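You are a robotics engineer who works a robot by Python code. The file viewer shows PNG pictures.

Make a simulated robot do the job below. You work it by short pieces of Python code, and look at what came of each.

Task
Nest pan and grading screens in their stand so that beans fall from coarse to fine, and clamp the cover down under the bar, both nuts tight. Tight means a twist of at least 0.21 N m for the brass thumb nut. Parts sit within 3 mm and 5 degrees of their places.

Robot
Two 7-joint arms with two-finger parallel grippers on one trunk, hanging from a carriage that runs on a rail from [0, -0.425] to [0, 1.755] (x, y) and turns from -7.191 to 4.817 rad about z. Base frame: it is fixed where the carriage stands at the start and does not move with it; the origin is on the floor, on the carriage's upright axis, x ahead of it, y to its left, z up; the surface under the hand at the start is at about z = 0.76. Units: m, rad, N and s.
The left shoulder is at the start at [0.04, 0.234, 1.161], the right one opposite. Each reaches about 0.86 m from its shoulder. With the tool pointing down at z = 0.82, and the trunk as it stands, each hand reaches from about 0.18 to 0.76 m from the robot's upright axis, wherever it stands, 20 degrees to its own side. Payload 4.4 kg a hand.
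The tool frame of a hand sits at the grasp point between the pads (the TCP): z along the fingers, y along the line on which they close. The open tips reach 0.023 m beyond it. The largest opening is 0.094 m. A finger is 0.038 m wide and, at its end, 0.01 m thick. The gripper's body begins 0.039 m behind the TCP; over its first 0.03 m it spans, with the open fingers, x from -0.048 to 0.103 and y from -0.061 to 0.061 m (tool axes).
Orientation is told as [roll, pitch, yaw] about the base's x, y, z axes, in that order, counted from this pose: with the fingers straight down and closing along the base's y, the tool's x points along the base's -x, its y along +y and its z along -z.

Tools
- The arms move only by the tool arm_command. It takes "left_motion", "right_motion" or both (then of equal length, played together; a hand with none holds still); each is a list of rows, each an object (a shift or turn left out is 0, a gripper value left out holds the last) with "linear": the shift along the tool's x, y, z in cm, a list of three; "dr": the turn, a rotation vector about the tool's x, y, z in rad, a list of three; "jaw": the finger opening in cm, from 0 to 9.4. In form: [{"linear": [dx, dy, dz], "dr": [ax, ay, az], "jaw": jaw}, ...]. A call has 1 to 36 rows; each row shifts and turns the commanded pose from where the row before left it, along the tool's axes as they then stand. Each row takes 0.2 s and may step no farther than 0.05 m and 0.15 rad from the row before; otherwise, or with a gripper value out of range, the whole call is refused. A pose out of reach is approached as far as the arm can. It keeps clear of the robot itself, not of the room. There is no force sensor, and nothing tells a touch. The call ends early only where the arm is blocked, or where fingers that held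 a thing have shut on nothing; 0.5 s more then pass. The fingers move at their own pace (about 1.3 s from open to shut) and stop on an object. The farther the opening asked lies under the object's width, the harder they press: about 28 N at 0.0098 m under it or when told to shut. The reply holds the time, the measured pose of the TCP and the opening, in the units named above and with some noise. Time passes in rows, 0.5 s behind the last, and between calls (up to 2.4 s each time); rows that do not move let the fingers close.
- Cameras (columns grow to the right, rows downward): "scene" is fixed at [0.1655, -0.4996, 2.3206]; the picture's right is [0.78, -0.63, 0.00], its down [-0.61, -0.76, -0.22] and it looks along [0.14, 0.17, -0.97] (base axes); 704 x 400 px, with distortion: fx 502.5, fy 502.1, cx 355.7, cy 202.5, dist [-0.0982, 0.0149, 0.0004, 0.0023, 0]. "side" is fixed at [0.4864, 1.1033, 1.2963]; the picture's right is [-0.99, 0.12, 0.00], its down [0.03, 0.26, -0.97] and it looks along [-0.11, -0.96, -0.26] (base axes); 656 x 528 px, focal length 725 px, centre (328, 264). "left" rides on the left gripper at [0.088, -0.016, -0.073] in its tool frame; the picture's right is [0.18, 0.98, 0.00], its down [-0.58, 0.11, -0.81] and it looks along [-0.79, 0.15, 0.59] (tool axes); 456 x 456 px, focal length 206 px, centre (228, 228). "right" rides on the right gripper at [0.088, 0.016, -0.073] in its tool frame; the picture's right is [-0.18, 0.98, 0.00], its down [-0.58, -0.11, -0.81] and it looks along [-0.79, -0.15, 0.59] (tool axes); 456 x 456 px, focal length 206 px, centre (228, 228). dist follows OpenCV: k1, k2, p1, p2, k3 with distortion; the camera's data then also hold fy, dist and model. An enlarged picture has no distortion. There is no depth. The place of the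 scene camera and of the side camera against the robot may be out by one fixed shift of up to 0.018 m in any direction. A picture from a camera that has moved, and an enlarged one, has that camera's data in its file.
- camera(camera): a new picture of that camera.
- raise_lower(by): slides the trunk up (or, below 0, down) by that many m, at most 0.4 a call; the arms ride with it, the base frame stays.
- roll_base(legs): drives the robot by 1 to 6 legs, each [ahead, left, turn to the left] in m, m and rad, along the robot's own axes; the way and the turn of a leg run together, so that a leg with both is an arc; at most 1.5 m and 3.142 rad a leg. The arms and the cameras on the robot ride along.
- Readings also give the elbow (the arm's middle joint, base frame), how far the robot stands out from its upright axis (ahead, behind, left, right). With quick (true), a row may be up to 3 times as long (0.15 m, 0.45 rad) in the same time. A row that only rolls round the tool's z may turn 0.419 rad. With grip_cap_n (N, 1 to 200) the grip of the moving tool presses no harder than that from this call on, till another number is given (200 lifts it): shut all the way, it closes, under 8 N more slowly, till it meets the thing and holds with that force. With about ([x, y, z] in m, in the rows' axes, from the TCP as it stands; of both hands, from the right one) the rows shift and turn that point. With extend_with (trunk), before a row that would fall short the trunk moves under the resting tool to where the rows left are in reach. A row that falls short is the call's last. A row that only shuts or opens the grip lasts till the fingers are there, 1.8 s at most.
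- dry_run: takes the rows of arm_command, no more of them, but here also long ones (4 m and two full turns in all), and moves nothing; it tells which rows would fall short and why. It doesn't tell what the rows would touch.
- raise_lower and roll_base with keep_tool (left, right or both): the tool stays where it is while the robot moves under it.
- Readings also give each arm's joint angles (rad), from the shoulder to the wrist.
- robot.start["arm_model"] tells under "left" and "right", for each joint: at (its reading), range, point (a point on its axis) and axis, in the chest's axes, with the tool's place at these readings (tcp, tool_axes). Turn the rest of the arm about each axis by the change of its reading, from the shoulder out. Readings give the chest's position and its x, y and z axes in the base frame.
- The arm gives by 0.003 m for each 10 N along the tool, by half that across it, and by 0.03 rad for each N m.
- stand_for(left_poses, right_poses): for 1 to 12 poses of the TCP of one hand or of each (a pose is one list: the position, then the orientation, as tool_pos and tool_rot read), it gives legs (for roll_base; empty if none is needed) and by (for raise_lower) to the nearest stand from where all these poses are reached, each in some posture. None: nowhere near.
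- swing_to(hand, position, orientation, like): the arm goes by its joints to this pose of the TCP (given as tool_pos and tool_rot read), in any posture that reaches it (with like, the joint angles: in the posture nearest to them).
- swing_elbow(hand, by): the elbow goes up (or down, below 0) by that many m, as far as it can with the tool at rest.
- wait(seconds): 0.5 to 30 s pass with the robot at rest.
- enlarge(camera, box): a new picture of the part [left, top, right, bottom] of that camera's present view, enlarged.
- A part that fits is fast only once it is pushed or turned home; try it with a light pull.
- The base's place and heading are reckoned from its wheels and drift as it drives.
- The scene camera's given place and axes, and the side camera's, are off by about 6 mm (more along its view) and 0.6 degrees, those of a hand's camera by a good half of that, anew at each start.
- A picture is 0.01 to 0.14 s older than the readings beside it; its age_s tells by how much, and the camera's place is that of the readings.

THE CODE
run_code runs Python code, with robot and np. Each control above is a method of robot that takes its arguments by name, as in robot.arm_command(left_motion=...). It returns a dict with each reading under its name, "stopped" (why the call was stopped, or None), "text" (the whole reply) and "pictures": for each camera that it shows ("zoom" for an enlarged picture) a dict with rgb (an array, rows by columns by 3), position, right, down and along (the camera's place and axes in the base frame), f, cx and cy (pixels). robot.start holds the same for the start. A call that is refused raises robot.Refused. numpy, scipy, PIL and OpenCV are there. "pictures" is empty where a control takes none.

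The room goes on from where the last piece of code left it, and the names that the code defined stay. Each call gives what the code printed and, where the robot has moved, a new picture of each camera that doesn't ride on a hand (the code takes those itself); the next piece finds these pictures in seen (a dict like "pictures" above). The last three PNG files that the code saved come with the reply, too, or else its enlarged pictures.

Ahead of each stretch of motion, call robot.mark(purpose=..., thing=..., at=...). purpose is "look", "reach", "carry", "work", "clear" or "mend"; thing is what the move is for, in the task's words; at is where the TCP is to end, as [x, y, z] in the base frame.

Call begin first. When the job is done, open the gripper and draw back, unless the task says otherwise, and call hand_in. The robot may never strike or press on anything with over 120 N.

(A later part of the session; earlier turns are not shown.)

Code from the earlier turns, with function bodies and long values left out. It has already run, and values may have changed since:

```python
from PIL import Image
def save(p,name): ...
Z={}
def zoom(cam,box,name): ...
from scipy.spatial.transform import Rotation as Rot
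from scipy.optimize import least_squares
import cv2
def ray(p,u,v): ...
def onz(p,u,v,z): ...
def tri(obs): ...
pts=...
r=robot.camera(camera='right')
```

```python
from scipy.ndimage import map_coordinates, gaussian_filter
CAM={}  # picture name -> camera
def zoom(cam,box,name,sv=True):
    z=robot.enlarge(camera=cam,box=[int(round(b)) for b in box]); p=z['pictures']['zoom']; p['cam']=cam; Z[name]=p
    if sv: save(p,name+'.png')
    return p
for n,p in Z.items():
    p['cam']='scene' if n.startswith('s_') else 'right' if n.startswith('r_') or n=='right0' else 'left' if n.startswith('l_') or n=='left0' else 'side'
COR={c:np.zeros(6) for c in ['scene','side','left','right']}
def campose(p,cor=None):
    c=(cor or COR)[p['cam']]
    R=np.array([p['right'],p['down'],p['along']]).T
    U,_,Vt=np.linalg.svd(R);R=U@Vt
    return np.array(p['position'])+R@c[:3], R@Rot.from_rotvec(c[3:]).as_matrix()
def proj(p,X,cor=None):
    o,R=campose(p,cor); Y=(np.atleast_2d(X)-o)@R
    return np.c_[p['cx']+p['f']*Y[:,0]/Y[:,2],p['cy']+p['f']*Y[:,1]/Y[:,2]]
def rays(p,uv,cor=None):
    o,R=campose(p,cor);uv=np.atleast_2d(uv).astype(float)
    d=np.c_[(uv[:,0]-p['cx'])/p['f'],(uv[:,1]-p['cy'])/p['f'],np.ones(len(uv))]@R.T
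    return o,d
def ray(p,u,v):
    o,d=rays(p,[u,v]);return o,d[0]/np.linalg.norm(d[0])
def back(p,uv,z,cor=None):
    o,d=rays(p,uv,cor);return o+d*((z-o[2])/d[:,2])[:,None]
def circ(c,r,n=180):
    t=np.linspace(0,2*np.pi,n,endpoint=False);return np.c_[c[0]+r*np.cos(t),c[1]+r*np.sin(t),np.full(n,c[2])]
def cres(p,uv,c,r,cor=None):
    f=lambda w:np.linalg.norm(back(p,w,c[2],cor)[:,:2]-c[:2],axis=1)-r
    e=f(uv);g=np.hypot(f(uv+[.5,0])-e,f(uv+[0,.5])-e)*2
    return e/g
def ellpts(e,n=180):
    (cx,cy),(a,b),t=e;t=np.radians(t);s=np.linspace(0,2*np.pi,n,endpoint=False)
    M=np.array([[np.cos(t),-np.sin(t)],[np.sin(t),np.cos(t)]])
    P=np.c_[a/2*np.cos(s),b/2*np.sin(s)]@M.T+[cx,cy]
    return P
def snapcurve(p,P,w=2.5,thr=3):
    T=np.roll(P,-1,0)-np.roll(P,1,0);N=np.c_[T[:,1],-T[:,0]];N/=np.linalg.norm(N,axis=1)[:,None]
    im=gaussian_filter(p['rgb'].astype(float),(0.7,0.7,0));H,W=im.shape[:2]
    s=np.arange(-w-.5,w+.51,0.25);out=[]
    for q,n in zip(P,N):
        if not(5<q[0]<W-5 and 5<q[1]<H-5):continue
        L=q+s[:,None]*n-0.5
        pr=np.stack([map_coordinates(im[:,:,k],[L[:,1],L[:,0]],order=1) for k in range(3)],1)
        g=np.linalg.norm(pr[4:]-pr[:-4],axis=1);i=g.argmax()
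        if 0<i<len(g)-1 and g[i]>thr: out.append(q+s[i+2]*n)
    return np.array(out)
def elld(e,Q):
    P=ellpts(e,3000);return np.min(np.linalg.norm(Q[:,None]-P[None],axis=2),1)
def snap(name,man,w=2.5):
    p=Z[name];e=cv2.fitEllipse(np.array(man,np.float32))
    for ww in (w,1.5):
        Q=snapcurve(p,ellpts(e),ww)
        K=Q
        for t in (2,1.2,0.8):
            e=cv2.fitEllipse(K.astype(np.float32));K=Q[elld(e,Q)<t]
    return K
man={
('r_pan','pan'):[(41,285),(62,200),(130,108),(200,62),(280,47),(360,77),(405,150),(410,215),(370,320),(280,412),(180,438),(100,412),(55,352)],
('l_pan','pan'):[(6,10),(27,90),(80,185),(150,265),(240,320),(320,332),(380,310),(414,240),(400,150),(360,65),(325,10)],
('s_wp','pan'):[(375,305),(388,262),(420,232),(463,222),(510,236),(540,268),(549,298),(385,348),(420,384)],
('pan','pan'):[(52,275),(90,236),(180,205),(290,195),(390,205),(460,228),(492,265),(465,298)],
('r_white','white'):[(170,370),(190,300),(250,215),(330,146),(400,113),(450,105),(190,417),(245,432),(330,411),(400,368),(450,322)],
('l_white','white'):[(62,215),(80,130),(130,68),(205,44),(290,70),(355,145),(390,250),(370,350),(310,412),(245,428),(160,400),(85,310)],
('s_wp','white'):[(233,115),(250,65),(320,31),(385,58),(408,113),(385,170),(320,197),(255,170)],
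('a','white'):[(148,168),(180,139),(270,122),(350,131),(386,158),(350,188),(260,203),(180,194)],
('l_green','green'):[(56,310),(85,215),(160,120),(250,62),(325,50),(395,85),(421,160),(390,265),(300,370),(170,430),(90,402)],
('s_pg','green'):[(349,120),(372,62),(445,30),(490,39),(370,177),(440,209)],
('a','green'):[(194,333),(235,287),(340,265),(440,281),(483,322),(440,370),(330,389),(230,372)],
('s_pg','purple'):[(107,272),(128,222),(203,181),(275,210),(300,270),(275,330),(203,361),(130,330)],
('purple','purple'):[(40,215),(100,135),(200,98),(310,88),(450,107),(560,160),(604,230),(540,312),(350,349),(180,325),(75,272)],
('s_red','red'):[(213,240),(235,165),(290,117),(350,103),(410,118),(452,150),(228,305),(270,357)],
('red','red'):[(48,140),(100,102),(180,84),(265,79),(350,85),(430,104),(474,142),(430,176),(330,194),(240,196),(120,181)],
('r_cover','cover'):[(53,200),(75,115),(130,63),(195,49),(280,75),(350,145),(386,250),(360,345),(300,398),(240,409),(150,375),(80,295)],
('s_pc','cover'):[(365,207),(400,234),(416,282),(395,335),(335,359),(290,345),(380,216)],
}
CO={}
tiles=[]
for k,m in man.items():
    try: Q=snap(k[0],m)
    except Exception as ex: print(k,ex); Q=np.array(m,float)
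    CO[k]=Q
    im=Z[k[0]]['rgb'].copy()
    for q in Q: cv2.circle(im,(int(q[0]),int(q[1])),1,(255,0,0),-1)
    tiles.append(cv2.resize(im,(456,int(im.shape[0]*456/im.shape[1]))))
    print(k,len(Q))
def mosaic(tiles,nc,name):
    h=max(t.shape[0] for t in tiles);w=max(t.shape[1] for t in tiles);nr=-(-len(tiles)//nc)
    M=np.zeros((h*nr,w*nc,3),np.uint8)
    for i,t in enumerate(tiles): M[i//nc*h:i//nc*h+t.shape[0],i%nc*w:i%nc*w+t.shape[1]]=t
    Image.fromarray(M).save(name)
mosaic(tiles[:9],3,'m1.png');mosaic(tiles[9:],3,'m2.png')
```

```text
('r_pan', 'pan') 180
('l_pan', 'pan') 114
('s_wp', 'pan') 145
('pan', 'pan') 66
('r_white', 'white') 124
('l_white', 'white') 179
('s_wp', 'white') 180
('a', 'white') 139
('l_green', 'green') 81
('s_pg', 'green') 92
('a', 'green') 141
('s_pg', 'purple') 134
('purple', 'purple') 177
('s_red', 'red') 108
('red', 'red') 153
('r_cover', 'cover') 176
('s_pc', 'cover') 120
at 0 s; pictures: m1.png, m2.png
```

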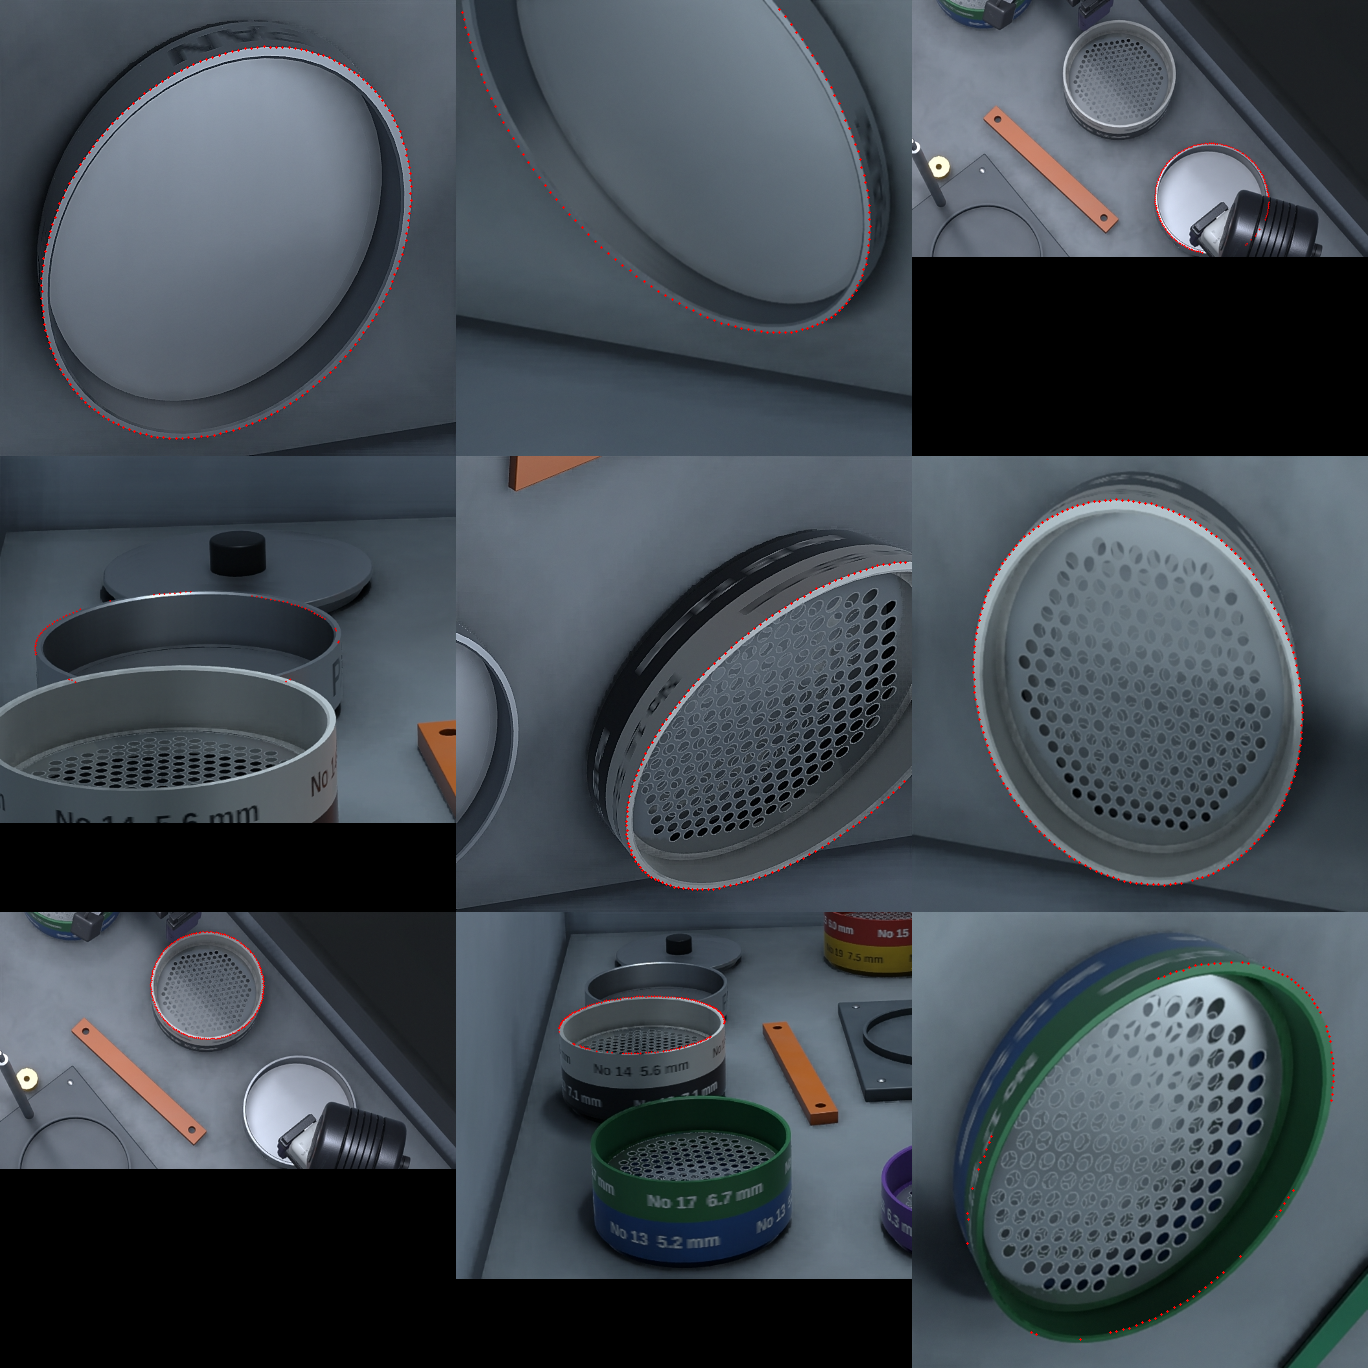

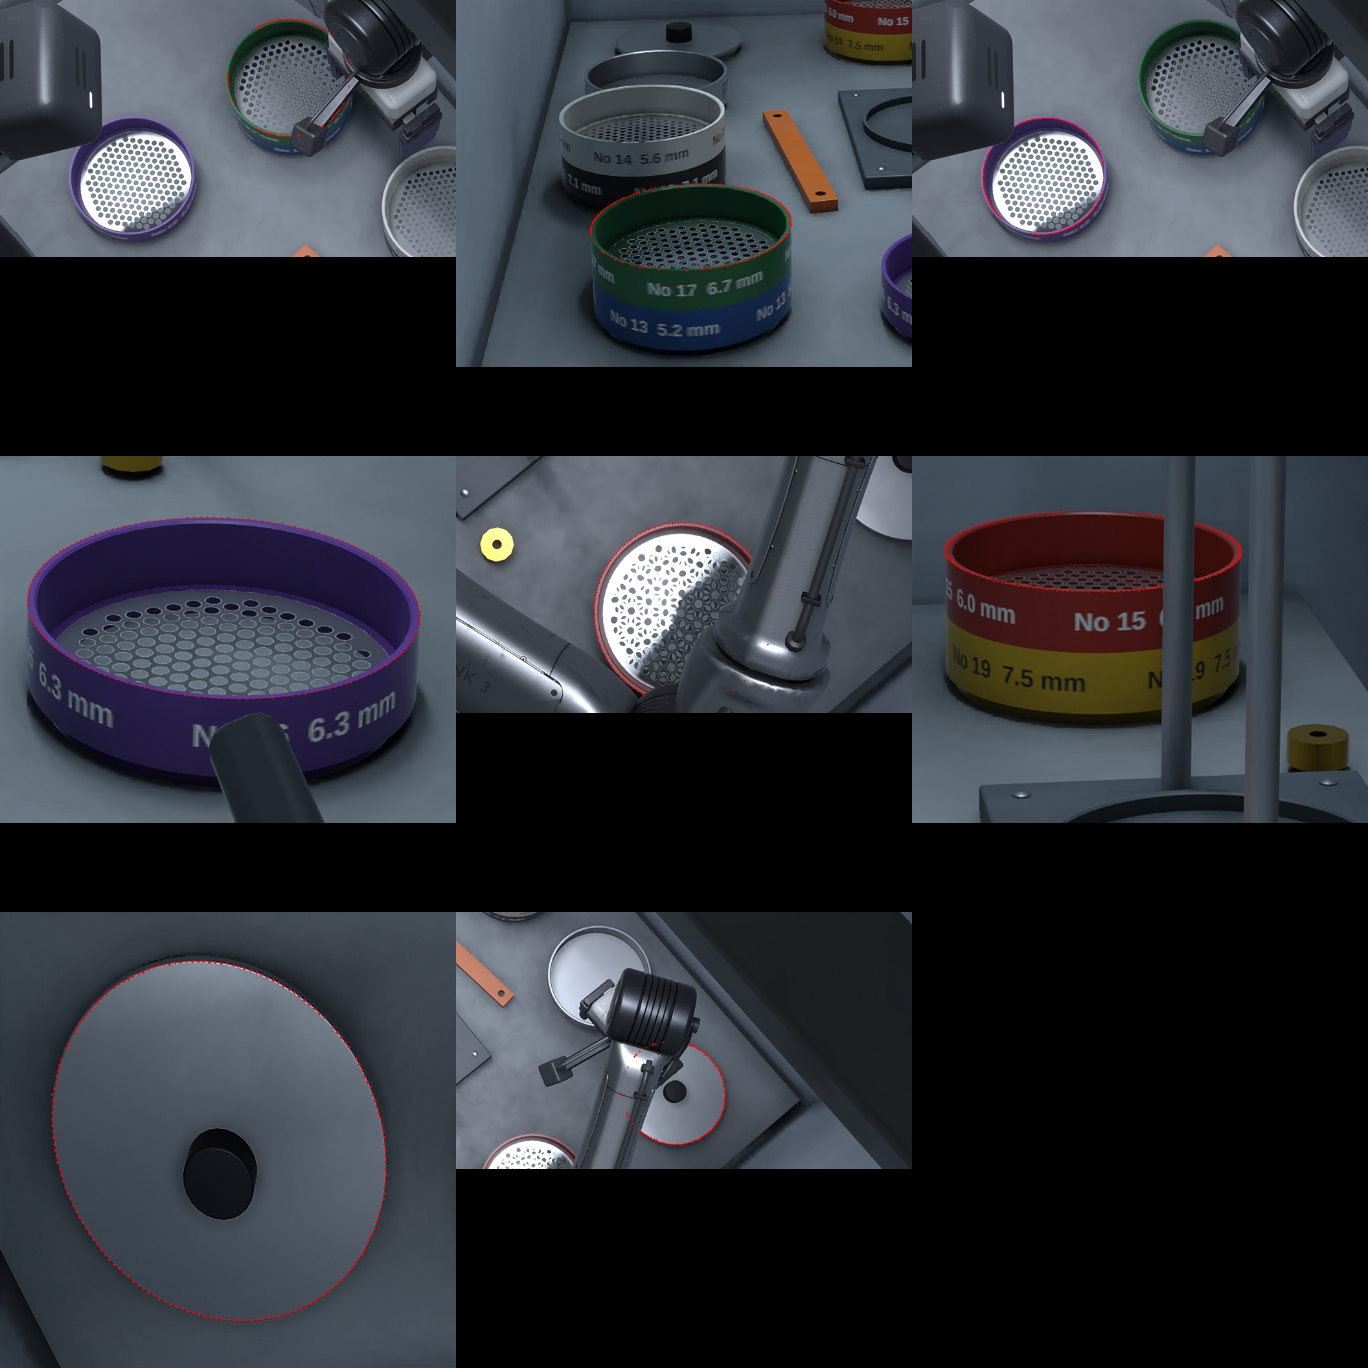

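```python
PAR=dict(R=0.07,z2=0.83,z1=0.797,zpan=0.79,zcov=0.766,Rcov=0.07,zriv=0.767,znut=0.772,zbar=0.765,zplate=0.766,zsh=1.054,zknob=0.783,ztip=1.08)
def addxy(n,x,y): PAR[n+'x']=x;PAR[n+'y']=y
for n,(x,y) in dict(pan=(.5,-.36),white=(.51,-.16),green=(.46,.05),purple=(.25,.09),red=(.24,-.53),cover=(.5,-.55),bar_hole_near=(.376,-.077),bar_hole_far=(.4,-.277),nut_near=(.27,-.08),nut_far=(.164,-.38),rivA=(.31,-.12),rivB=(.17,-.12),rivC=(.31,-.32),rivD=(.17,-.32),rod1=(.242,-.122),rod2=(.242,-.324),cornA=(.33,-.1),cornB=(.15,-.1),barc=(.42,-.29)).items(): addxy(n,x,y)
CIR={'pan':('pan','zpan','R'),'white':('white','z2','R'),'green':('green','z2','R'),'red':('red','z2','R'),'purple':('purple','z1','R'),'cover':('cover','zcov','Rcov')}
PO=[]
zk={'bar_hole_near':'zbar','bar_hole_far':'zbar','nut_near':'znut','nut_far':'znut','rivA':'zriv','rivB':'zriv','rivC':'zriv','rivD':'zriv','cornA':'zplate','cornB':'zplate'}
for k,zz in zk.items():
    for n,u,v in pts[k]: PO.append((n,k,zz,u,v))
PO+=[('s_stand1','rod1','zsh',170,89.5),('rodtop','rod1','zsh',371.5,204),('b','rod1','zplate',364.5,381.5),('s_stand1','rod1','zplate',228.5,206.5),('s_stand1','rod1','ztip',163.5,76),
('s_stand2','rod2','zsh',408,111),('s_stand2','rod2','ztip',406.5,103.5),('s_stand2','rod2','zplate',425.5,178.5),('b','rod2','zplate',304.5,255),
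('s_pc','cover','zknob',337.5,276),('pan','cover','zknob',342,120),('r_cover','cover','zknob',218.5,271.5),
('r_white','barc','zbar',60.5,35),('s_stand1','barc','zbar',604.5,243),('b','barc','zbar',33.5,290)]
POSEN={}
def posekey(p): return (p['cam'],)+tuple(np.round(p['position'],4))
def BA(verbose=True):
    keys=list(PAR);cams=list(COR)
    used={n for n,_ in CO}|{o[0] for o in PO}
    pk=sorted({posekey(Z[n]) for n in used if Z[n]['cam'] in('left','right')})
    x0=np.r_[[PAR[k] for k in keys],np.concatenate([COR[c] for c in cams]),np.concatenate([POSEN.get(k,np.zeros(6)) for k in pk])]
    sub={k:Q[np.linspace(0,len(Q)-1,min(40,len(Q))).astype(int)] for k,Q in CO.items()}
    def un(x):
        P=dict(zip(keys,x));n=len(keys);C={c:x[n+6*i:n+6*i+6] for i,c in enumerate(cams)};n+=24
        return P,C,{k:x[n+6*i:n+6*i+6] for i,k in enumerate(pk)}
    def res(x,rep=False):
        P,C,N=un(x);r=[]
        def cc(p): return {p['cam']:C[p['cam']]+N.get(posekey(p),0)}
        for (n,o),Q in sub.items():
            a,zz,rr=CIR[o];e=cres(Z[n],Q,np.array([P[a+'x'],P[a+'y'],P[zz]]),P[rr],cc(Z[n]));r.append(e/1.5)
            if rep:print(n,o,'%.2f %.2f'%(e.mean(),e.std()))
        for n,a,zz,u,v in PO:
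            e=proj(Z[n],[P[a+'x'],P[a+'y'],P[zz]],cc(Z[n]))[0]-[u,v];r.append(e/0.8)
            if rep:print(n,a,zz,e.round(1))
        for c in cams:
            s=(0.012,0.008) if c in('scene','side') else (0.0025,0.0045)
            r+= [C[c][:3]/s[0],C[c][3:]/s[1]]
        for k in pk: r+=[N[k][:3]/0.0006,N[k][3:]/0.002]
        return np.concatenate(r)
    s=least_squares(res,x0,loss='soft_l1',f_scale=1.5,x_scale=0.001)
    P,C,N=un(s.x);PAR.update(P);COR.update(C);POSEN.update(N)
    if verbose:res(s.x,True)
    sd=np.sqrt(np.diag(np.linalg.pinv(s.jac.T@s.jac)))
    print('; '.join('%s %.4f(%.1f)'%(k,P[k],1000*sd[i]) for i,k in enumerate(keys)));print(COR)
BA()
```

```text
r_pan pan 0.45 0.25
l_pan pan -0.10 0.47
s_wp pan 0.31 0.48
pan pan -0.04 2.26
r_white white 0.16 0.32
l_white white 0.69 0.60
s_wp white 0.16 0.21
a white -0.80 0.68
l_green green 0.54 3.24
s_pg green -0.57 1.37
a green -0.07 0.38
s_pg purple -2.03 0.85
purple purple 0.11 0.37
s_red red 0.08 0.32
red red 0.03 0.42
r_cover cover -0.17 0.41
s_pc cover 0.41 0.29
s_stand1 bar_hole_near zbar [0.1 0.2]
b bar_hole_near zbar [-0.   0.4]
s_stand1 bar_hole_far zbar [-0.3  0.2]
b bar_hole_far zbar [-0.3 -0. ]
s_stand1 nut_near znut [ 0.2 -0.3]
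b nut_near znut [ 0.2 -0.3]
s_stand2 nut_far znut [-0.1  0.2]
b nut_far znut [-0.2  0.4]
s_stand1 rivA zriv [ 0.6 -0.1]
b rivA zriv [0.5 0.3]
s_stand1 rivB zriv [ 0.2 -0.1]
b rivB zriv [ 0.2 -0. ]
s_stand2 rivC zriv [-0.2 -0.1]
b rivC zriv [-0.1 -0.4]
s_stand2 rivD zriv [ 0.1 -0. ]
b rivD zriv [0.  0.1]
s_stand1 cornA zplate [-0.2 -0.5]
b cornA zplate [ 0.1 -1.6]
s_stand1 cornB zplate [-0.3  0.1]
b cornB zplate [-0.2  0. ]
s_stand1 rod1 zsh [-0.  -0.6]
rodtop rod1 zsh [0.9 0.1]
b rod1 zplate [-1.1 -0. ]
s_stand1 rod1 zplate [0.4 0.5]
s_stand1 rod1 ztip [0. 0.]
s_stand2 rod2 zsh [-0.1  0. ]
s_stand2 rod2 ztip [-0.5  0.1]
s_stand2 rod2 zplate [0.3 0.5]
b rod2 zplate [-0.8  1.7]
s_pc cover zknob [1.6 0.5]
pan cover zknob [-0.5  0.1]
r_cover cover zknob [-0.1 -0. ]
r_white barc zbar [-0.4 -0.4]
s_stand1 barc zbar [ 0.1 -1.3]
b barc zbar [-0.1 -0.7]
R 0.0761(0.5); z2 0.8326(3.7); z1 0.8005(3.9); zpan 0.7988(3.9); zcov 0.7724(4.1); Rcov 0.0752(0.5); zriv 0.7755(4.0); znut 0.7803(4.0); zbar 0.7728(4.0); zplate 0.7748(4.0); zsh 1.0602(2.7); zknob 0.7897(4.0); ztip 1.0855(3.2); panx 0.5254(2.8); pany -0.3406(2.7); whitex 0.5323(2.8); whitey -0.1336(2.7); greenx 0.4879(2.9); greeny 0.1141(3.5); purplex 0.2681(2.8); purpley 0.1444(3.7); redx 0.2496(2.8); redy -0.5181(3.2); coverx 0.5017(2.9); covery -0.5400(3.3); bar_hole_nearx 0.3724(2.6); bar_hole_neary -0.0648(2.9); bar_hole_farx 0.3986(2.5); bar_hole_fary -0.2664(2.6); nut_nearx 0.2664(2.6); nut_neary -0.0699(2.9); nut_farx 0.1610(2.9); nut_fary -0.3685(2.8); rivAx 0.3101(2.6); rivAy -0.1105(2.8); rivBx 0.1669(2.8); rivBy -0.1109(2.8); rivCx 0.3108(2.6); rivCy -0.3135(2.7); rivDx 0.1671(2.8); rivDy -0.3138(2.7); rod1x 0.2389(2.6); rod1y -0.1111(2.8); rod2x 0.2391(2.6); rod2y -0.3147(2.7); cornAx 0.3276(2.6); cornAy -0.0930(2.8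); cornBx 0.1498(2.9); cornBy -0.0935(2.9); barcx 0.4133(2.6); barcy -0.2804(2.6)
{'scene': array([-0.0065,  0.0003, -0.0112,  0.0061, -0.0009,  0.0022]), 'side': array([ 0.0073, -0.0009, -0.0037,  0.0021, -0.0012, -0.0031]), 'left': array([-0.0034, -0.0028,  0.0025, -0.0102,  0.0036,  0.0068]), 'right': array([ 0.0025,  0.0019, -0.0024, -0.0021, -0.0009, -0.0018])}
at 0 s; pictures: none, as the robot has not moved
```

```python
t=[]
for cam,box,n in [('right',[75,165,185,275],'rf1'),('right',[280,140,390,250],'rf2'),('left',[45,135,165,255],'lf1'),('left',[280,160,390,270],'lf2')]:
    p=zoom(cam,box,n,False); im=(255*(p['rgb']/255.)**0.55).astype(np.uint8); t.append(cv2.resize(im,(912,912),interpolation=cv2.INTER_CUBIC))
mosaic(t[:2],2,'m1.png');mosaic(t[2:],2,'m2.png')
p=zoom('side',[195,15,395,195],'sidehand')
```

```text
at 0 s; pictures: m1.png, m2.png, sidehand.png
```

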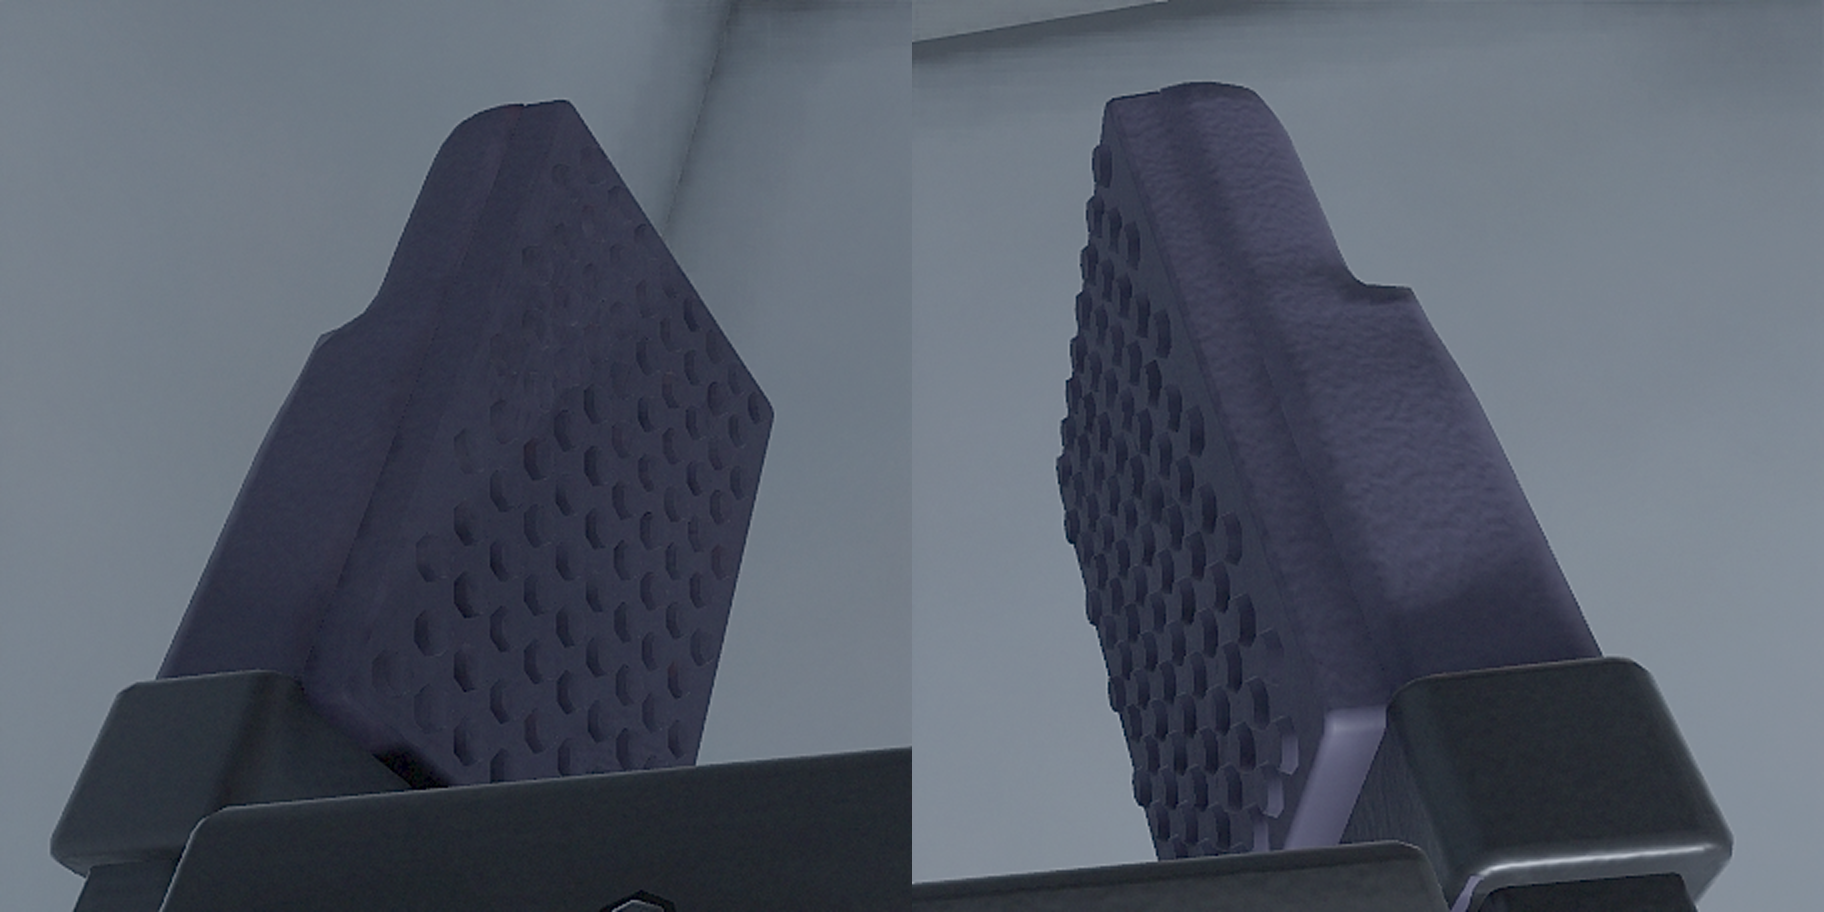

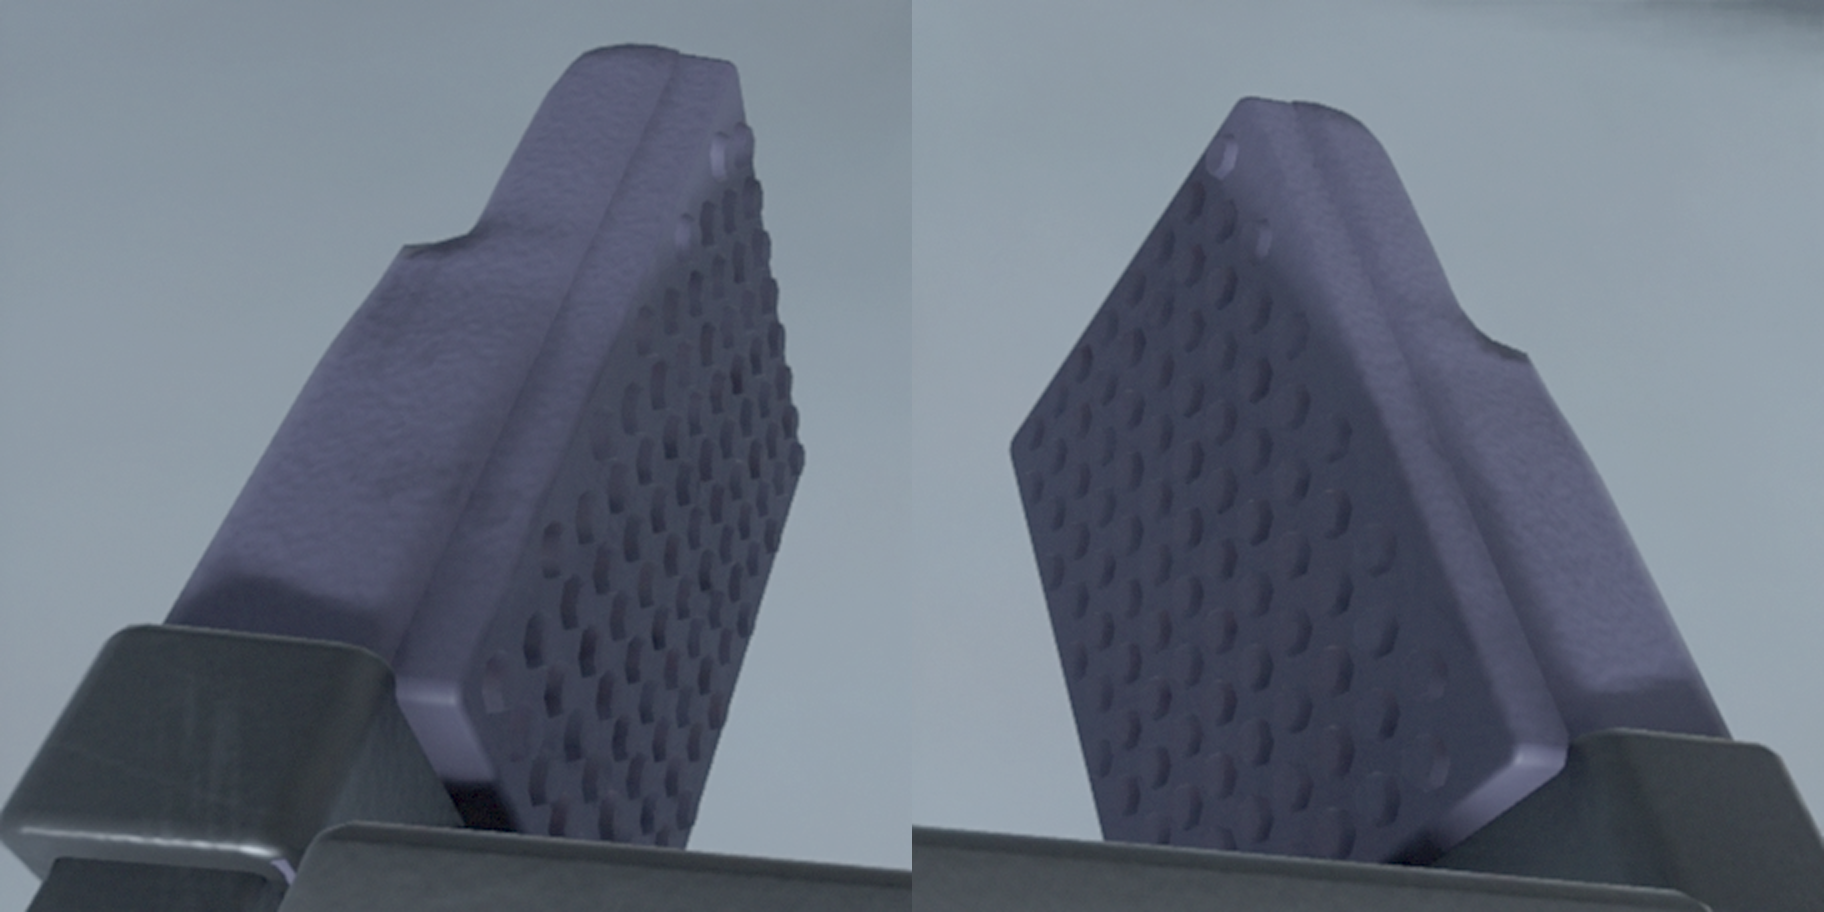

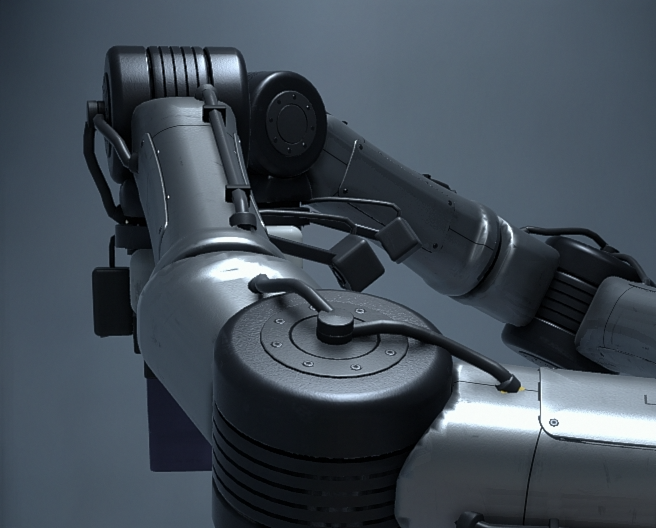

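```python
R0=np.diag([-1.,1,-1])
def toolR(rpy): return Rot.from_euler('xyz',rpy).as_matrix()@R0
S=robot.start
CT={}
for h in('left','right'):
    p=S['pictures'][h];Rt=toolR(S[h+'_tool_rot']);t=np.array(S[h+'_tool_pos'])
    CT[h]=dict(position=Rt.T@(p['position']-t),right=Rt.T@p['right'],down=Rt.T@p['down'],along=Rt.T@p['along']);print(h,CT[h])
def intool(p): q=dict(p);q.update(CT[p['cam']]);return q
FO=[('rf1',1,-1,'fzt',569,99),('rf1',-1,-1,'fzt',775,411),('rf2',1,1,'fzt',195,98),('rf2',-1,1,'fzt',148,478),('rf2',1,1,'fzu',412,712),
('lf1',1,-1,'fzt',737,60),('lf1',-1,-1,'fzt',802,470),('lf1',1,-1,'fzu',462,690),('lf2',1,1,'fzt',331,95),('lf2',-1,1,'fzt',97,445),('lf2',1,1,'fzu',608,757)]
zero={c:np.zeros(6) for c in COR}
for n,sx,sy,zz,u,v in FO:
    out=[]
    for cor in(zero,COR):
        o,d=rays(intool(Z[n]),[u/2,v/2],cor);out.append(o+d[0]*(sy*0.0475-o[1])/d[0,1])
    print(n,sx,sy,zz,*out)
PAR.update(fw=0.018,fy=0.0475,fzt=0.023,fzu=-0.02)
def BA(verbose=True):
    keys=list(PAR);cams=list(COR)
    used={n for n,_ in CO}|{o[0] for o in PO}
    pk=sorted({posekey(Z[n]) for n in used if Z[n]['cam'] in('left','right')})
    x0=np.r_[[PAR[k] for k in keys],np.concatenate([COR[c] for c in cams]),np.concatenate([POSEN.get(k,np.zeros(6)) for k in pk])]
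    sub={k:Q[np.linspace(0,len(Q)-1,min(40,len(Q))).astype(int)] for k,Q in CO.items()}
    def un(x):
        P=dict(zip(keys,x));n=len(keys);C={c:x[n+6*i:n+6*i+6] for i,c in enumerate(cams)};n+=24
        return P,C,{k:x[n+6*i:n+6*i+6] for i,k in enumerate(pk)}
    def res(x,rep=False):
        P,C,N=un(x);r=[]
        def cc(p): return {p['cam']:C[p['cam']]+N.get(posekey(p),0)}
        for (n,o),Q in sub.items():
            a,zz,rr=CIR[o];e=cres(Z[n],Q,np.array([P[a+'x'],P[a+'y'],P[zz]]),P[rr],cc(Z[n]));r.append(e/2.5)
            if rep:print(n,o,'%.2f %.2f'%(e.mean(),e.std()),end=' | ')
        for n,a,zz,u,v in PO:
            e=proj(Z[n],[P[a+'x'],P[a+'y'],P[zz]],cc(Z[n]))[0]-[u,v];r.append(e/0.8)
            if rep and abs(e).max()>1:print(n,a,zz,e.round(1))
        for n,sx,sy,zz,u,v in FO:
            e=proj(intool(Z[n]),[sx*P['fw'],sy*P['fy'],P[zz]],C)[0]-[u/2,v/2];r.append(e/2.0)
            if rep:print(n,e.round(1),end=' ')
        r.append([(P['fzt']-0.0228)/0.0005,(P['fy']-0.0475)/0.0004])
        for f in EXTRA: r.append(f(P,C,N,rep))
        for c in cams:
            s=(0.012,0.008) if c in('scene','side') else (0.0025,0.0045)
            r+= [C[c][:3]/s[0],C[c][3:]/s[1]]
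        for k in pk: r+=[N[k][:3]/0.0006,N[k][3:]/0.002]
        return np.concatenate(r)
    s=least_squares(res,x0,loss='soft_l1',f_scale=1.5,x_scale=0.001,max_nfev=15)
    P,C,N=un(s.x);PAR.update(P);COR.update(C);POSEN.update(N)
    if verbose:res(s.x,True)
    sd=np.sqrt(np.diag(np.linalg.pinv(s.jac.T@s.jac)))
    print();print('; '.join('%s %.4f(%.1f)'%(k,P[k],1000*sd[i]) for i,k in enumerate(keys)));print(COR)
EXTRA=[]
def resnap(n,o,w=2.0,keep=None):
    a,zz,rr=CIR[o];p=Z[n];c={p['cam']:COR[p['cam']]+POSEN.get(posekey(p),0)}
    Q=snapcurve(p,proj(p,circ([PAR[a+'x'],PAR[a+'y'],PAR[zz]],PAR[rr]),c),w)
    if keep is not None:Q=Q[keep(Q)]
    CO[(n,o)]=Q
resnap('l_green','green',3);resnap('s_pg','purple',2,lambda Q:Q[:,1]<280);resnap('s_pg','green',2,lambda Q:(Q[:,0]<490)&(Q[:,1]<170));resnap('pan','pan',3,lambda Q:Q[:,1]<290);resnap('a','white',1.5)
BA()
```

```text
left {'position': array([ 0.0872, -0.0168, -0.0739]), 'right': array([0.1836, 0.983 , 0.0003]), 'down': array([-0.5812,  0.1088, -0.8065]), 'along': array([-0.7928,  0.1478,  0.5914])}
right {'position': array([ 0.0871,  0.0181, -0.0732]), 'right': array([-0.1824,  0.9832, -0.003 ]), 'down': array([-0.5834, -0.1106, -0.8046]), 'along': array([-0.7914, -0.145 ,  0.5937])}
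rf1 1 -1 fzt [ 0.0151 -0.0475  0.0269] [ 0.0127 -0.0475  0.0272]
rf1 -1 -1 fzt [-0.0217 -0.0475  0.0273] [-0.0255 -0.0475  0.0276]
rf2 1 1 fzt [0.0135 0.0475 0.0288] [0.0197 0.0475 0.0175]
rf2 -1 1 fzt [-0.023   0.0475  0.0289] [-0.0138  0.0475  0.0175]
rf2 1 1 fzu [ 0.0118  0.0475 -0.0216] [ 0.0185  0.0475 -0.029 ]
lf1 1 -1 fzt [ 0.0244 -0.0475  0.0184] [ 0.0279 -0.0475  0.0142]
lf1 -1 -1 fzt [-0.0126 -0.0475  0.018 ] [-0.0058 -0.0475  0.0134]
lf1 1 -1 fzu [ 0.0242 -0.0475 -0.0317] [ 0.029  -0.0475 -0.0323]
lf2 1 1 fzt [0.0236 0.0475 0.0199] [0.0193 0.0475 0.026 ]
lf2 -1 1 fzt [-0.0133  0.0475  0.0197] [-0.0192  0.0475  0.0255]
lf2 1 1 fzu [ 0.024   0.0475 -0.0316] [ 0.0196  0.0475 -0.0271]
r_pan pan 0.61 0.22 | l_pan pan -0.03 0.29 | s_wp pan 0.24 0.45 | pan pan -0.55 1.76 | r_white white 0.25 0.22 | l_white white -0.10 0.33 | s_wp white 0.06 0.20 | a white -0.05 0.52 | l_green green -0.50 1.71 | s_pg green 0.25 0.24 | a green -0.10 0.30 | s_pg purple -0.45 0.78 | purple purple 0.07 0.25 | s_red red 0.07 0.26 | red red -0.07 0.28 | r_cover cover -0.13 0.38 | s_pc cover 0.30 0.30 | b cornA zplate [-0.  -1.3]
b rod2 zplate [-0.4  2.1]
s_pc cover zknob [1.6 0.7]
s_stand1 barc zbar [-0.  -1.1]
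rf1 [-0.3 -0.1] rf1 [-0.6  0. ] rf2 [-1.4 -0.9] rf2 [-1.1  2.5] rf2 [ 2.3 -0.2] lf1 [-0.   0.7] lf1 [ 0.3 -2.2] lf1 [0.1 1.6] lf2 [0.5 0.4] lf2 [0.3 0.2] lf2 [-0.7 -1.8] 
R 0.0769(0.4); z2 0.8290(2.4); z1 0.7958(2.6); zpan 0.7950(2.5); zcov 0.7692(2.8); Rcov 0.0760(0.5); zriv 0.7712(2.7); znut 0.7760(2.6); zbar 0.7687(2.6); zplate 0.7704(2.7); zsh 1.0585(1.6); zknob 0.7863(2.6); ztip 1.0850(2.3); panx 0.5256(1.7); pany -0.3422(0.9); whitex 0.5331(1.7); whitey -0.1330(0.9); greenx 0.4888(1.7); greeny 0.1169(1.9); purplex 0.2670(1.5); purpley 0.1471(2.0); redx 0.2467(1.5); redy -0.5204(1.8); coverx 0.5009(1.8); covery -0.5434(1.7); bar_hole_nearx 0.3720(1.4); bar_hole_neary -0.0634(1.3); bar_hole_farx 0.3979(1.4); bar_hole_fary -0.2669(1.0); nut_nearx 0.2651(1.4); nut_neary -0.0682(1.3); nut_farx 0.1578(1.5); nut_fary -0.3690(1.4); rivAx 0.3091(1.4); rivAy -0.1093(1.2); rivBx 0.1645(1.5); rivBy -0.1091(1.3); rivCx 0.3092(1.4); rivCy -0.3141(1.1); rivDx 0.1642(1.5); rivDy -0.3139(1.3); rod1x 0.2369(1.4); rod1y -0.1093(1.2); rod2x 0.2367(1.4); rod2y -0.3146(1.2); cornAx 0.3267(1.4); cornAy -0.0917(1.2); cornBx 0.1474(1.6); cornBy -0.0915(1.3); barcx 0.4125(1.4); barcy -0.2811(0.9); fw 0.0184(0.2); fy 0.0474(0.4); fzt 0.0229(0.5); fzu -0.0278(0.7)
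{'scene': array([-0.0109, -0.0002, -0.0218,  0.0049,  0.0015,  0.0051]), 'side': array([ 0.0063,  0.0023, -0.0154,  0.0025,  0.0008, -0.0003]), 'left': array([-0.0011,  0.0003,  0.0068,  0.0016,  0.0017,  0.0036]), 'right': array([ 0.0005,  0.0008, -0.0059, -0.0053, -0.0045, -0.0012])}
at 0 s; pictures: none, as the robot has not moved
```

```python
for h,s in(('left',-1),('right',1)):
    al=np.array([-0.792,-0.147*s,0.5926]);al/=np.linalg.norm(al);rt=np.array([-0.1825*s,0.9832,0]);rt-=al*(al@rt);rt/=np.linalg.norm(rt)
    CT[h]=dict(position=np.array([0.0877,0.0163*s,-0.0733]),right=rt,down=np.cross(al,rt),along=al)
BA(False)
for n in('side','left','right'):
    Z[n+'S']=dict(S['pictures'][n],cam=n)
print('table corner',back(Z['s_pc'],[532,291],0.76),back(Z['rightS'],[166,163],0.76))
print('table near edge',back(Z['sideS'],[[390,288],[541,527]],0.76))
# wall corner
o1,d1=rays(Z['sideS'],[[163,5],[177,250]]);o2,d2=rays(Z['rf1'],[[735/2,10/2],[675/2,205/2]])
for i in(0,1):
    t=np.linalg.solve(np.c_[d1[i,:2],-d2[i,:2]],(o2-o1)[:2]);print('wall corner',o1+t[0]*d1[i])
print('trunk front', [ (lambda o,d:o+d[0]*(0.16-o[1])/d[0,1])(*rays(Z['sideS'],uv)) for uv in ([510,90],[515,278],[636,278])])
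print('trunk far front', [ (lambda o,d:o+d[0]*(-0.16-o[1])/d[0,1])(*rays(Z['sideS'],uv)) for uv in ([462,232],)])
print('mast', [ (lambda o,d:o+d[0]*(0.0-o[1])/d[0,1])(*rays(Z['sideS'],uv)) for uv in ([468,140],[470,20],[430,15])])
AM=S['arm_model']
def fk(h,q,chest=np.array([0,0,1.1603]),hd=0):
    m=AM[h];R=np.eye(3);t=np.zeros(3);P=[]
    for i in range(7):
        a=np.array(m['axis'][i]);a/=np.linalg.norm(a);p=np.array(m['point'][i]);P.append(R@p+t)
        Ri=Rot.from_rotvec(a*(q[i]-m['at'][i])).as_matrix();t=t+R@(p-Ri@p);R=R@Ri
    Rc=Rot.from_euler('z',hd).as_matrix()
    return Rc@(R@m['tcp']+t)+chest,Rc@R@np.array(m['tool_axes']).T,np.array(P)@Rc.T+chest
for h in AM: print(fk(h,AM[h]['at']))
import inspect
print([m for m in dir(robot) if not m.startswith('_')])
p=zoom('scene',[0,0,352,200],'sc_ul');p=zoom('scene',[280,160,704,400],'sc_lr');p=zoom('side',[330,0,656,290],'trunk')
```

```text
R 0.0764(0.3); z2 0.8320(2.3); z1 0.7990(2.4); zpan 0.7982(2.4); zcov 0.7725(2.7); Rcov 0.0754(0.4); zriv 0.7745(2.5); znut 0.7793(2.5); zbar 0.7721(2.5); zplate 0.7738(2.5); zsh 1.0600(1.6); zknob 0.7895(2.5); ztip 1.0863(2.3); panx 0.5252(1.7); pany -0.3407(0.9); whitex 0.5327(1.6); whitey -0.1329(0.9); greenx 0.4887(1.6); greeny 0.1155(1.8); purplex 0.2684(1.5); purpley 0.1455(1.9); redx 0.2480(1.5); redy -0.5176(1.7); coverx 0.5006(1.7); covery -0.5405(1.6); bar_hole_nearx 0.3726(1.4); bar_hole_neary -0.0637(1.2); bar_hole_farx 0.3983(1.4); bar_hole_fary -0.2659(1.0); nut_nearx 0.2664(1.4); nut_neary -0.0684(1.3); nut_farx 0.1598(1.5); nut_fary -0.3672(1.4); rivAx 0.3101(1.3); rivAy -0.1092(1.2); rivBx 0.1665(1.5); rivBy -0.1090(1.3); rivCx 0.3101(1.3); rivCy -0.3127(1.1); rivDx 0.1661(1.5); rivDy -0.3124(1.3); rod1x 0.2384(1.3); rod1y -0.1092(1.2); rod2x 0.2382(1.3); rod2y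 -0.3132(1.2); cornAx 0.3277(1.3); cornAy -0.0917(1.2); cornBx 0.1495(1.5); cornBy -0.0915(1.3); barcx 0.4129(1.4); barcy -0.2799(0.9); fw 0.0184(0.2); fy 0.0474(0.4); fzt 0.0229(0.5); fzu -0.0277(0.7)
{'scene': array([-0.011 , -0.0017, -0.0143,  0.005 ,  0.0015,  0.0054]), 'side': array([ 0.005 ,  0.0003, -0.0077,  0.0025,  0.0011, -0.0003]), 'left': array([-0.0015,  0.0012,  0.0068,  0.0012,  0.0018,  0.0034]), 'right': array([ 0.0025,  0.0007, -0.0055, -0.0052, -0.0039,  0.0001])}
table corner [[ 0.6416 -0.6681  0.76  ]] [[ 0.6384 -0.668   0.76  ]]
table near edge [[ 0.1133 -0.6374  0.76  ]
 [ 0.1323  0.3749  0.76  ]]
wall corner [ 0.6495 -0.6808  1.4433]
wall corner [ 0.6481 -0.6807  0.865 ]
trunk front [array([0.1262, 0.16  , 1.2735]), array([0.1013, 0.16  , 1.0138]), array([-0.0814,  0.16  ,  1.0077])]
trunk far front [array([ 0.0811, -0.16  ,  1.0102])]
mast [array([0.1292, 0.    , 1.1935]), array([0.1354, 0.    , 1.3716]), array([0.197 , 0.    , 1.3781])]
(array([ 0.4731, -0.0893,  1.1619]), array([[-1.    , -0.0001, -0.0001],
       [-0.0001,  1.    ,  0.    ],
       [ 0.0001,  0.    , -1.    ]]), array([[ 0.04  ,  0.1614,  1.1603],
       [ 0.04  ,  0.2343,  1.1603],
       [ 0.1523,  0.2329,  1.164 ],
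       [ 0.4135,  0.2011,  1.1859],
       [ 0.4537,  0.1101,  1.2297],
       [ 0.4731, -0.0893,  1.3239],
       [ 0.4731, -0.0893,  1.2689]]))
(array([ 0.4127, -0.4525,  1.1633]), array([[-1.    , -0.0006, -0.0003],
       [-0.0006,  1.    , -0.0006],
       [ 0.0003, -0.0006, -1.    ]]), array([[ 0.04  , -0.1614,  1.1603],
       [ 0.04  , -0.2344,  1.1603],
       [ 0.0661, -0.3436,  1.1626],
       [ 0.154 , -0.5918,  1.182 ],
       [ 0.2472, -0.5654,  1.2313],
       [ 0.4127, -0.4524,  1.3253],
       [ 0.4127, -0.4525,  1.2703]]))
['Refused', 'start']
at 0 s; pictures: sc_ul.png, sc_lr.png, trunk.png
```

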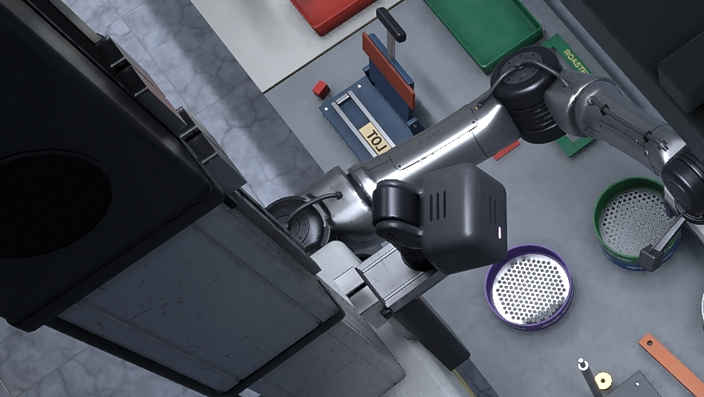

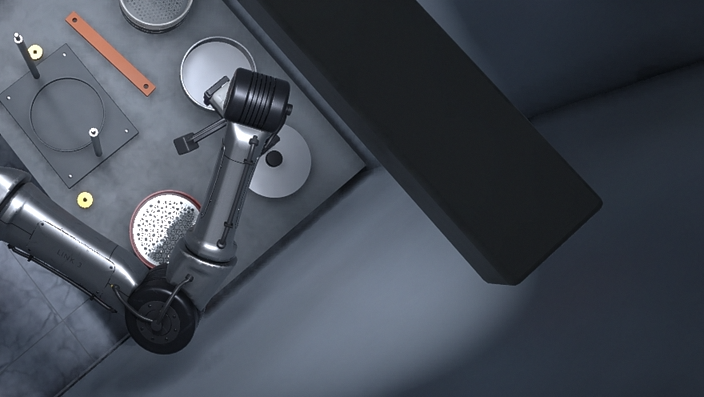

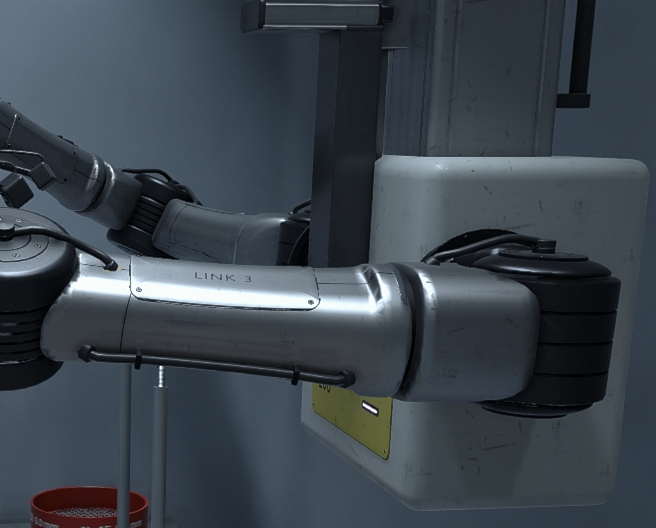

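```python
d=robot.dry_run(right_motion=[dict(linear=[-11.3,3.9,35],dr=[0,0,0]),dict(linear=[21.1,20.4,0],dr=[0,0,-1.57])]);print(d)
def yawR(y): return toolR([0,0,y])
def swivel(P,h):
    s,e,w=P[1],P[3],P[5];n=(w-s)/np.linalg.norm(w-s);up=np.array([0,0,1.])-n*n[2];up/=np.linalg.norm(up);out=np.cross(n,up)*(1 if h=='right' else -1)
    v=e-s;return np.arctan2(v@up,v@out)   # 0 = elbow out, +90 = up
def ik(h,pos,R,sw,chest,q0=None,hd=0):
    rg=np.array(AM[h]['range']);q0=np.clip(AM[h]['at'] if q0 is None else q0,rg[:,0]+1e-3,rg[:,1]-1e-3)
    def f(q):
        t,Rr,P=fk(h,q,chest,hd);return np.r_[t-pos,0.3*Rot.from_matrix(Rr@R.T).as_rotvec(),0.02*(swivel(P,h)-sw)]
    s=least_squares(f,q0,bounds=(rg[:,0],rg[:,1]),max_nfev=60);return s.x,np.linalg.norm(s.fun[:6])
RODS=[np.array([0.2384,-0.1092]),np.array([0.2382,-0.3132])]
def clear(P):
    best=[]
    for a,b,ra,rb in((P[1],P[3],.05,.05),(P[3],P[3],.075,.075),(P[3],P[4],.05,.05),(P[4],P[5],.045,.04),(P[5],P[5],.06,.06)):
        s=np.linspace(0,1,20);L=a+s[:,None]*(b-a);r=ra+s*(rb-ra)
        best.append(min((np.hypot(np.linalg.norm(L[:,:2]-c,axis=1),np.maximum(L[:,2]-1.087,0))-r-0.007).min() for c in RODS))
    return np.array(best)
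for h in AM: print(h,np.degrees(swivel(fk(h,AM[h]['at'])[2],h)))
for ry in(0,0.08):
  for cz in(1.16,1.28,1.38):
    ch=np.array([0,ry,cz]);o=[]
    for sw in(-20,0,20,40,60):
        q,e=ik('right',np.array([0.312,-0.211,0.815]),yawR(np.pi/2),np.radians(sw),ch);P=fk('right',q,ch)[2]
        o.append('sw%d cl%.3f e%.3f el%s'%(sw,clear(P).min(),e,P[3].round(2)))
    print(ry,cz,*o,sep='\n   ')
```

```text
{'stopped': None, 'text': 'every row is in reach', 'every row is in reach': '', 'pictures': {}}
left -19.02428386913574
right -17.530797180421416
0
   1.16
   sw-20 cl-0.012 e0.000 el[ 0.19 -0.51  0.95]
   sw0 cl0.011 e0.000 el[ 0.25 -0.52  1.04]
   sw20 cl0.030 e0.000 el[ 0.3  -0.5   1.13]
   sw40 cl0.048 e0.000 el[ 0.35 -0.45  1.2 ]
   sw60 cl0.049 e0.000 el[ 0.35 -0.45  1.2 ]
0
   1.28
   sw-20 cl-0.027 e0.000 el[ 0.16 -0.49  1.03]
   sw0 cl0.002 e0.000 el[ 0.23 -0.5   1.1 ]
   sw20 cl0.028 e0.000 el[ 0.3  -0.48  1.16]
   sw40 cl0.052 e0.000 el[ 0.36 -0.43  1.22]
   sw60 cl0.054 e0.000 el[ 0.36 -0.42  1.22]
0
   1.38
   sw-20 cl-0.037 e0.000 el[ 0.14 -0.46  1.1 ]
   sw0 cl-0.007 e0.000 el[ 0.22 -0.47  1.15]
   sw20 cl0.022 e0.000 el[ 0.29 -0.45  1.2 ]
   sw40 cl0.050 e0.000 el[ 0.35 -0.4   1.24]
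   sw60 cl0.056 e0.000 el[ 0.36 -0.39  1.25]
0.08
   1.16
   sw-20 cl-0.049 e0.000 el[ 0.1  -0.46  0.95]
   sw0 cl-0.025 e0.000 el[ 0.16 -0.49  1.04]
   sw20 cl-0.003 e0.000 el[ 0.22 -0.48  1.13]
   sw40 cl0.013 e0.000 el[ 0.26 -0.46  1.18]
   sw60 cl0.013 e0.000 el[ 0.26 -0.46  1.18]
0.08
   1.28
   sw-20 cl-0.035 e0.000 el[ 0.08 -0.43  1.03]
   sw0 cl-0.034 e0.000 el[ 0.15 -0.47  1.1 ]
   sw20 cl-0.006 e0.000 el[ 0.22 -0.46  1.16]
   sw40 cl0.024 e0.000 el[ 0.29 -0.43  1.22]
   sw60 cl0.030 e0.000 el[ 0.3  -0.42  1.23]
0.08
   1.38
   sw-20 cl-0.025 e0.000 el[ 0.08 -0.4   1.1 ]
   sw0 cl-0.044 e0.000 el[ 0.14 -0.43  1.15]
   sw20 cl-0.012 e0.000 el[ 0.22 -0.43  1.2 ]
   sw40 cl0.021 e0.000 el[ 0.29 -0.4   1.24]
   sw60 cl0.041 e0.000 el[ 0.32 -0.37  1.26]
at 0 s; pictures: scene, side
```

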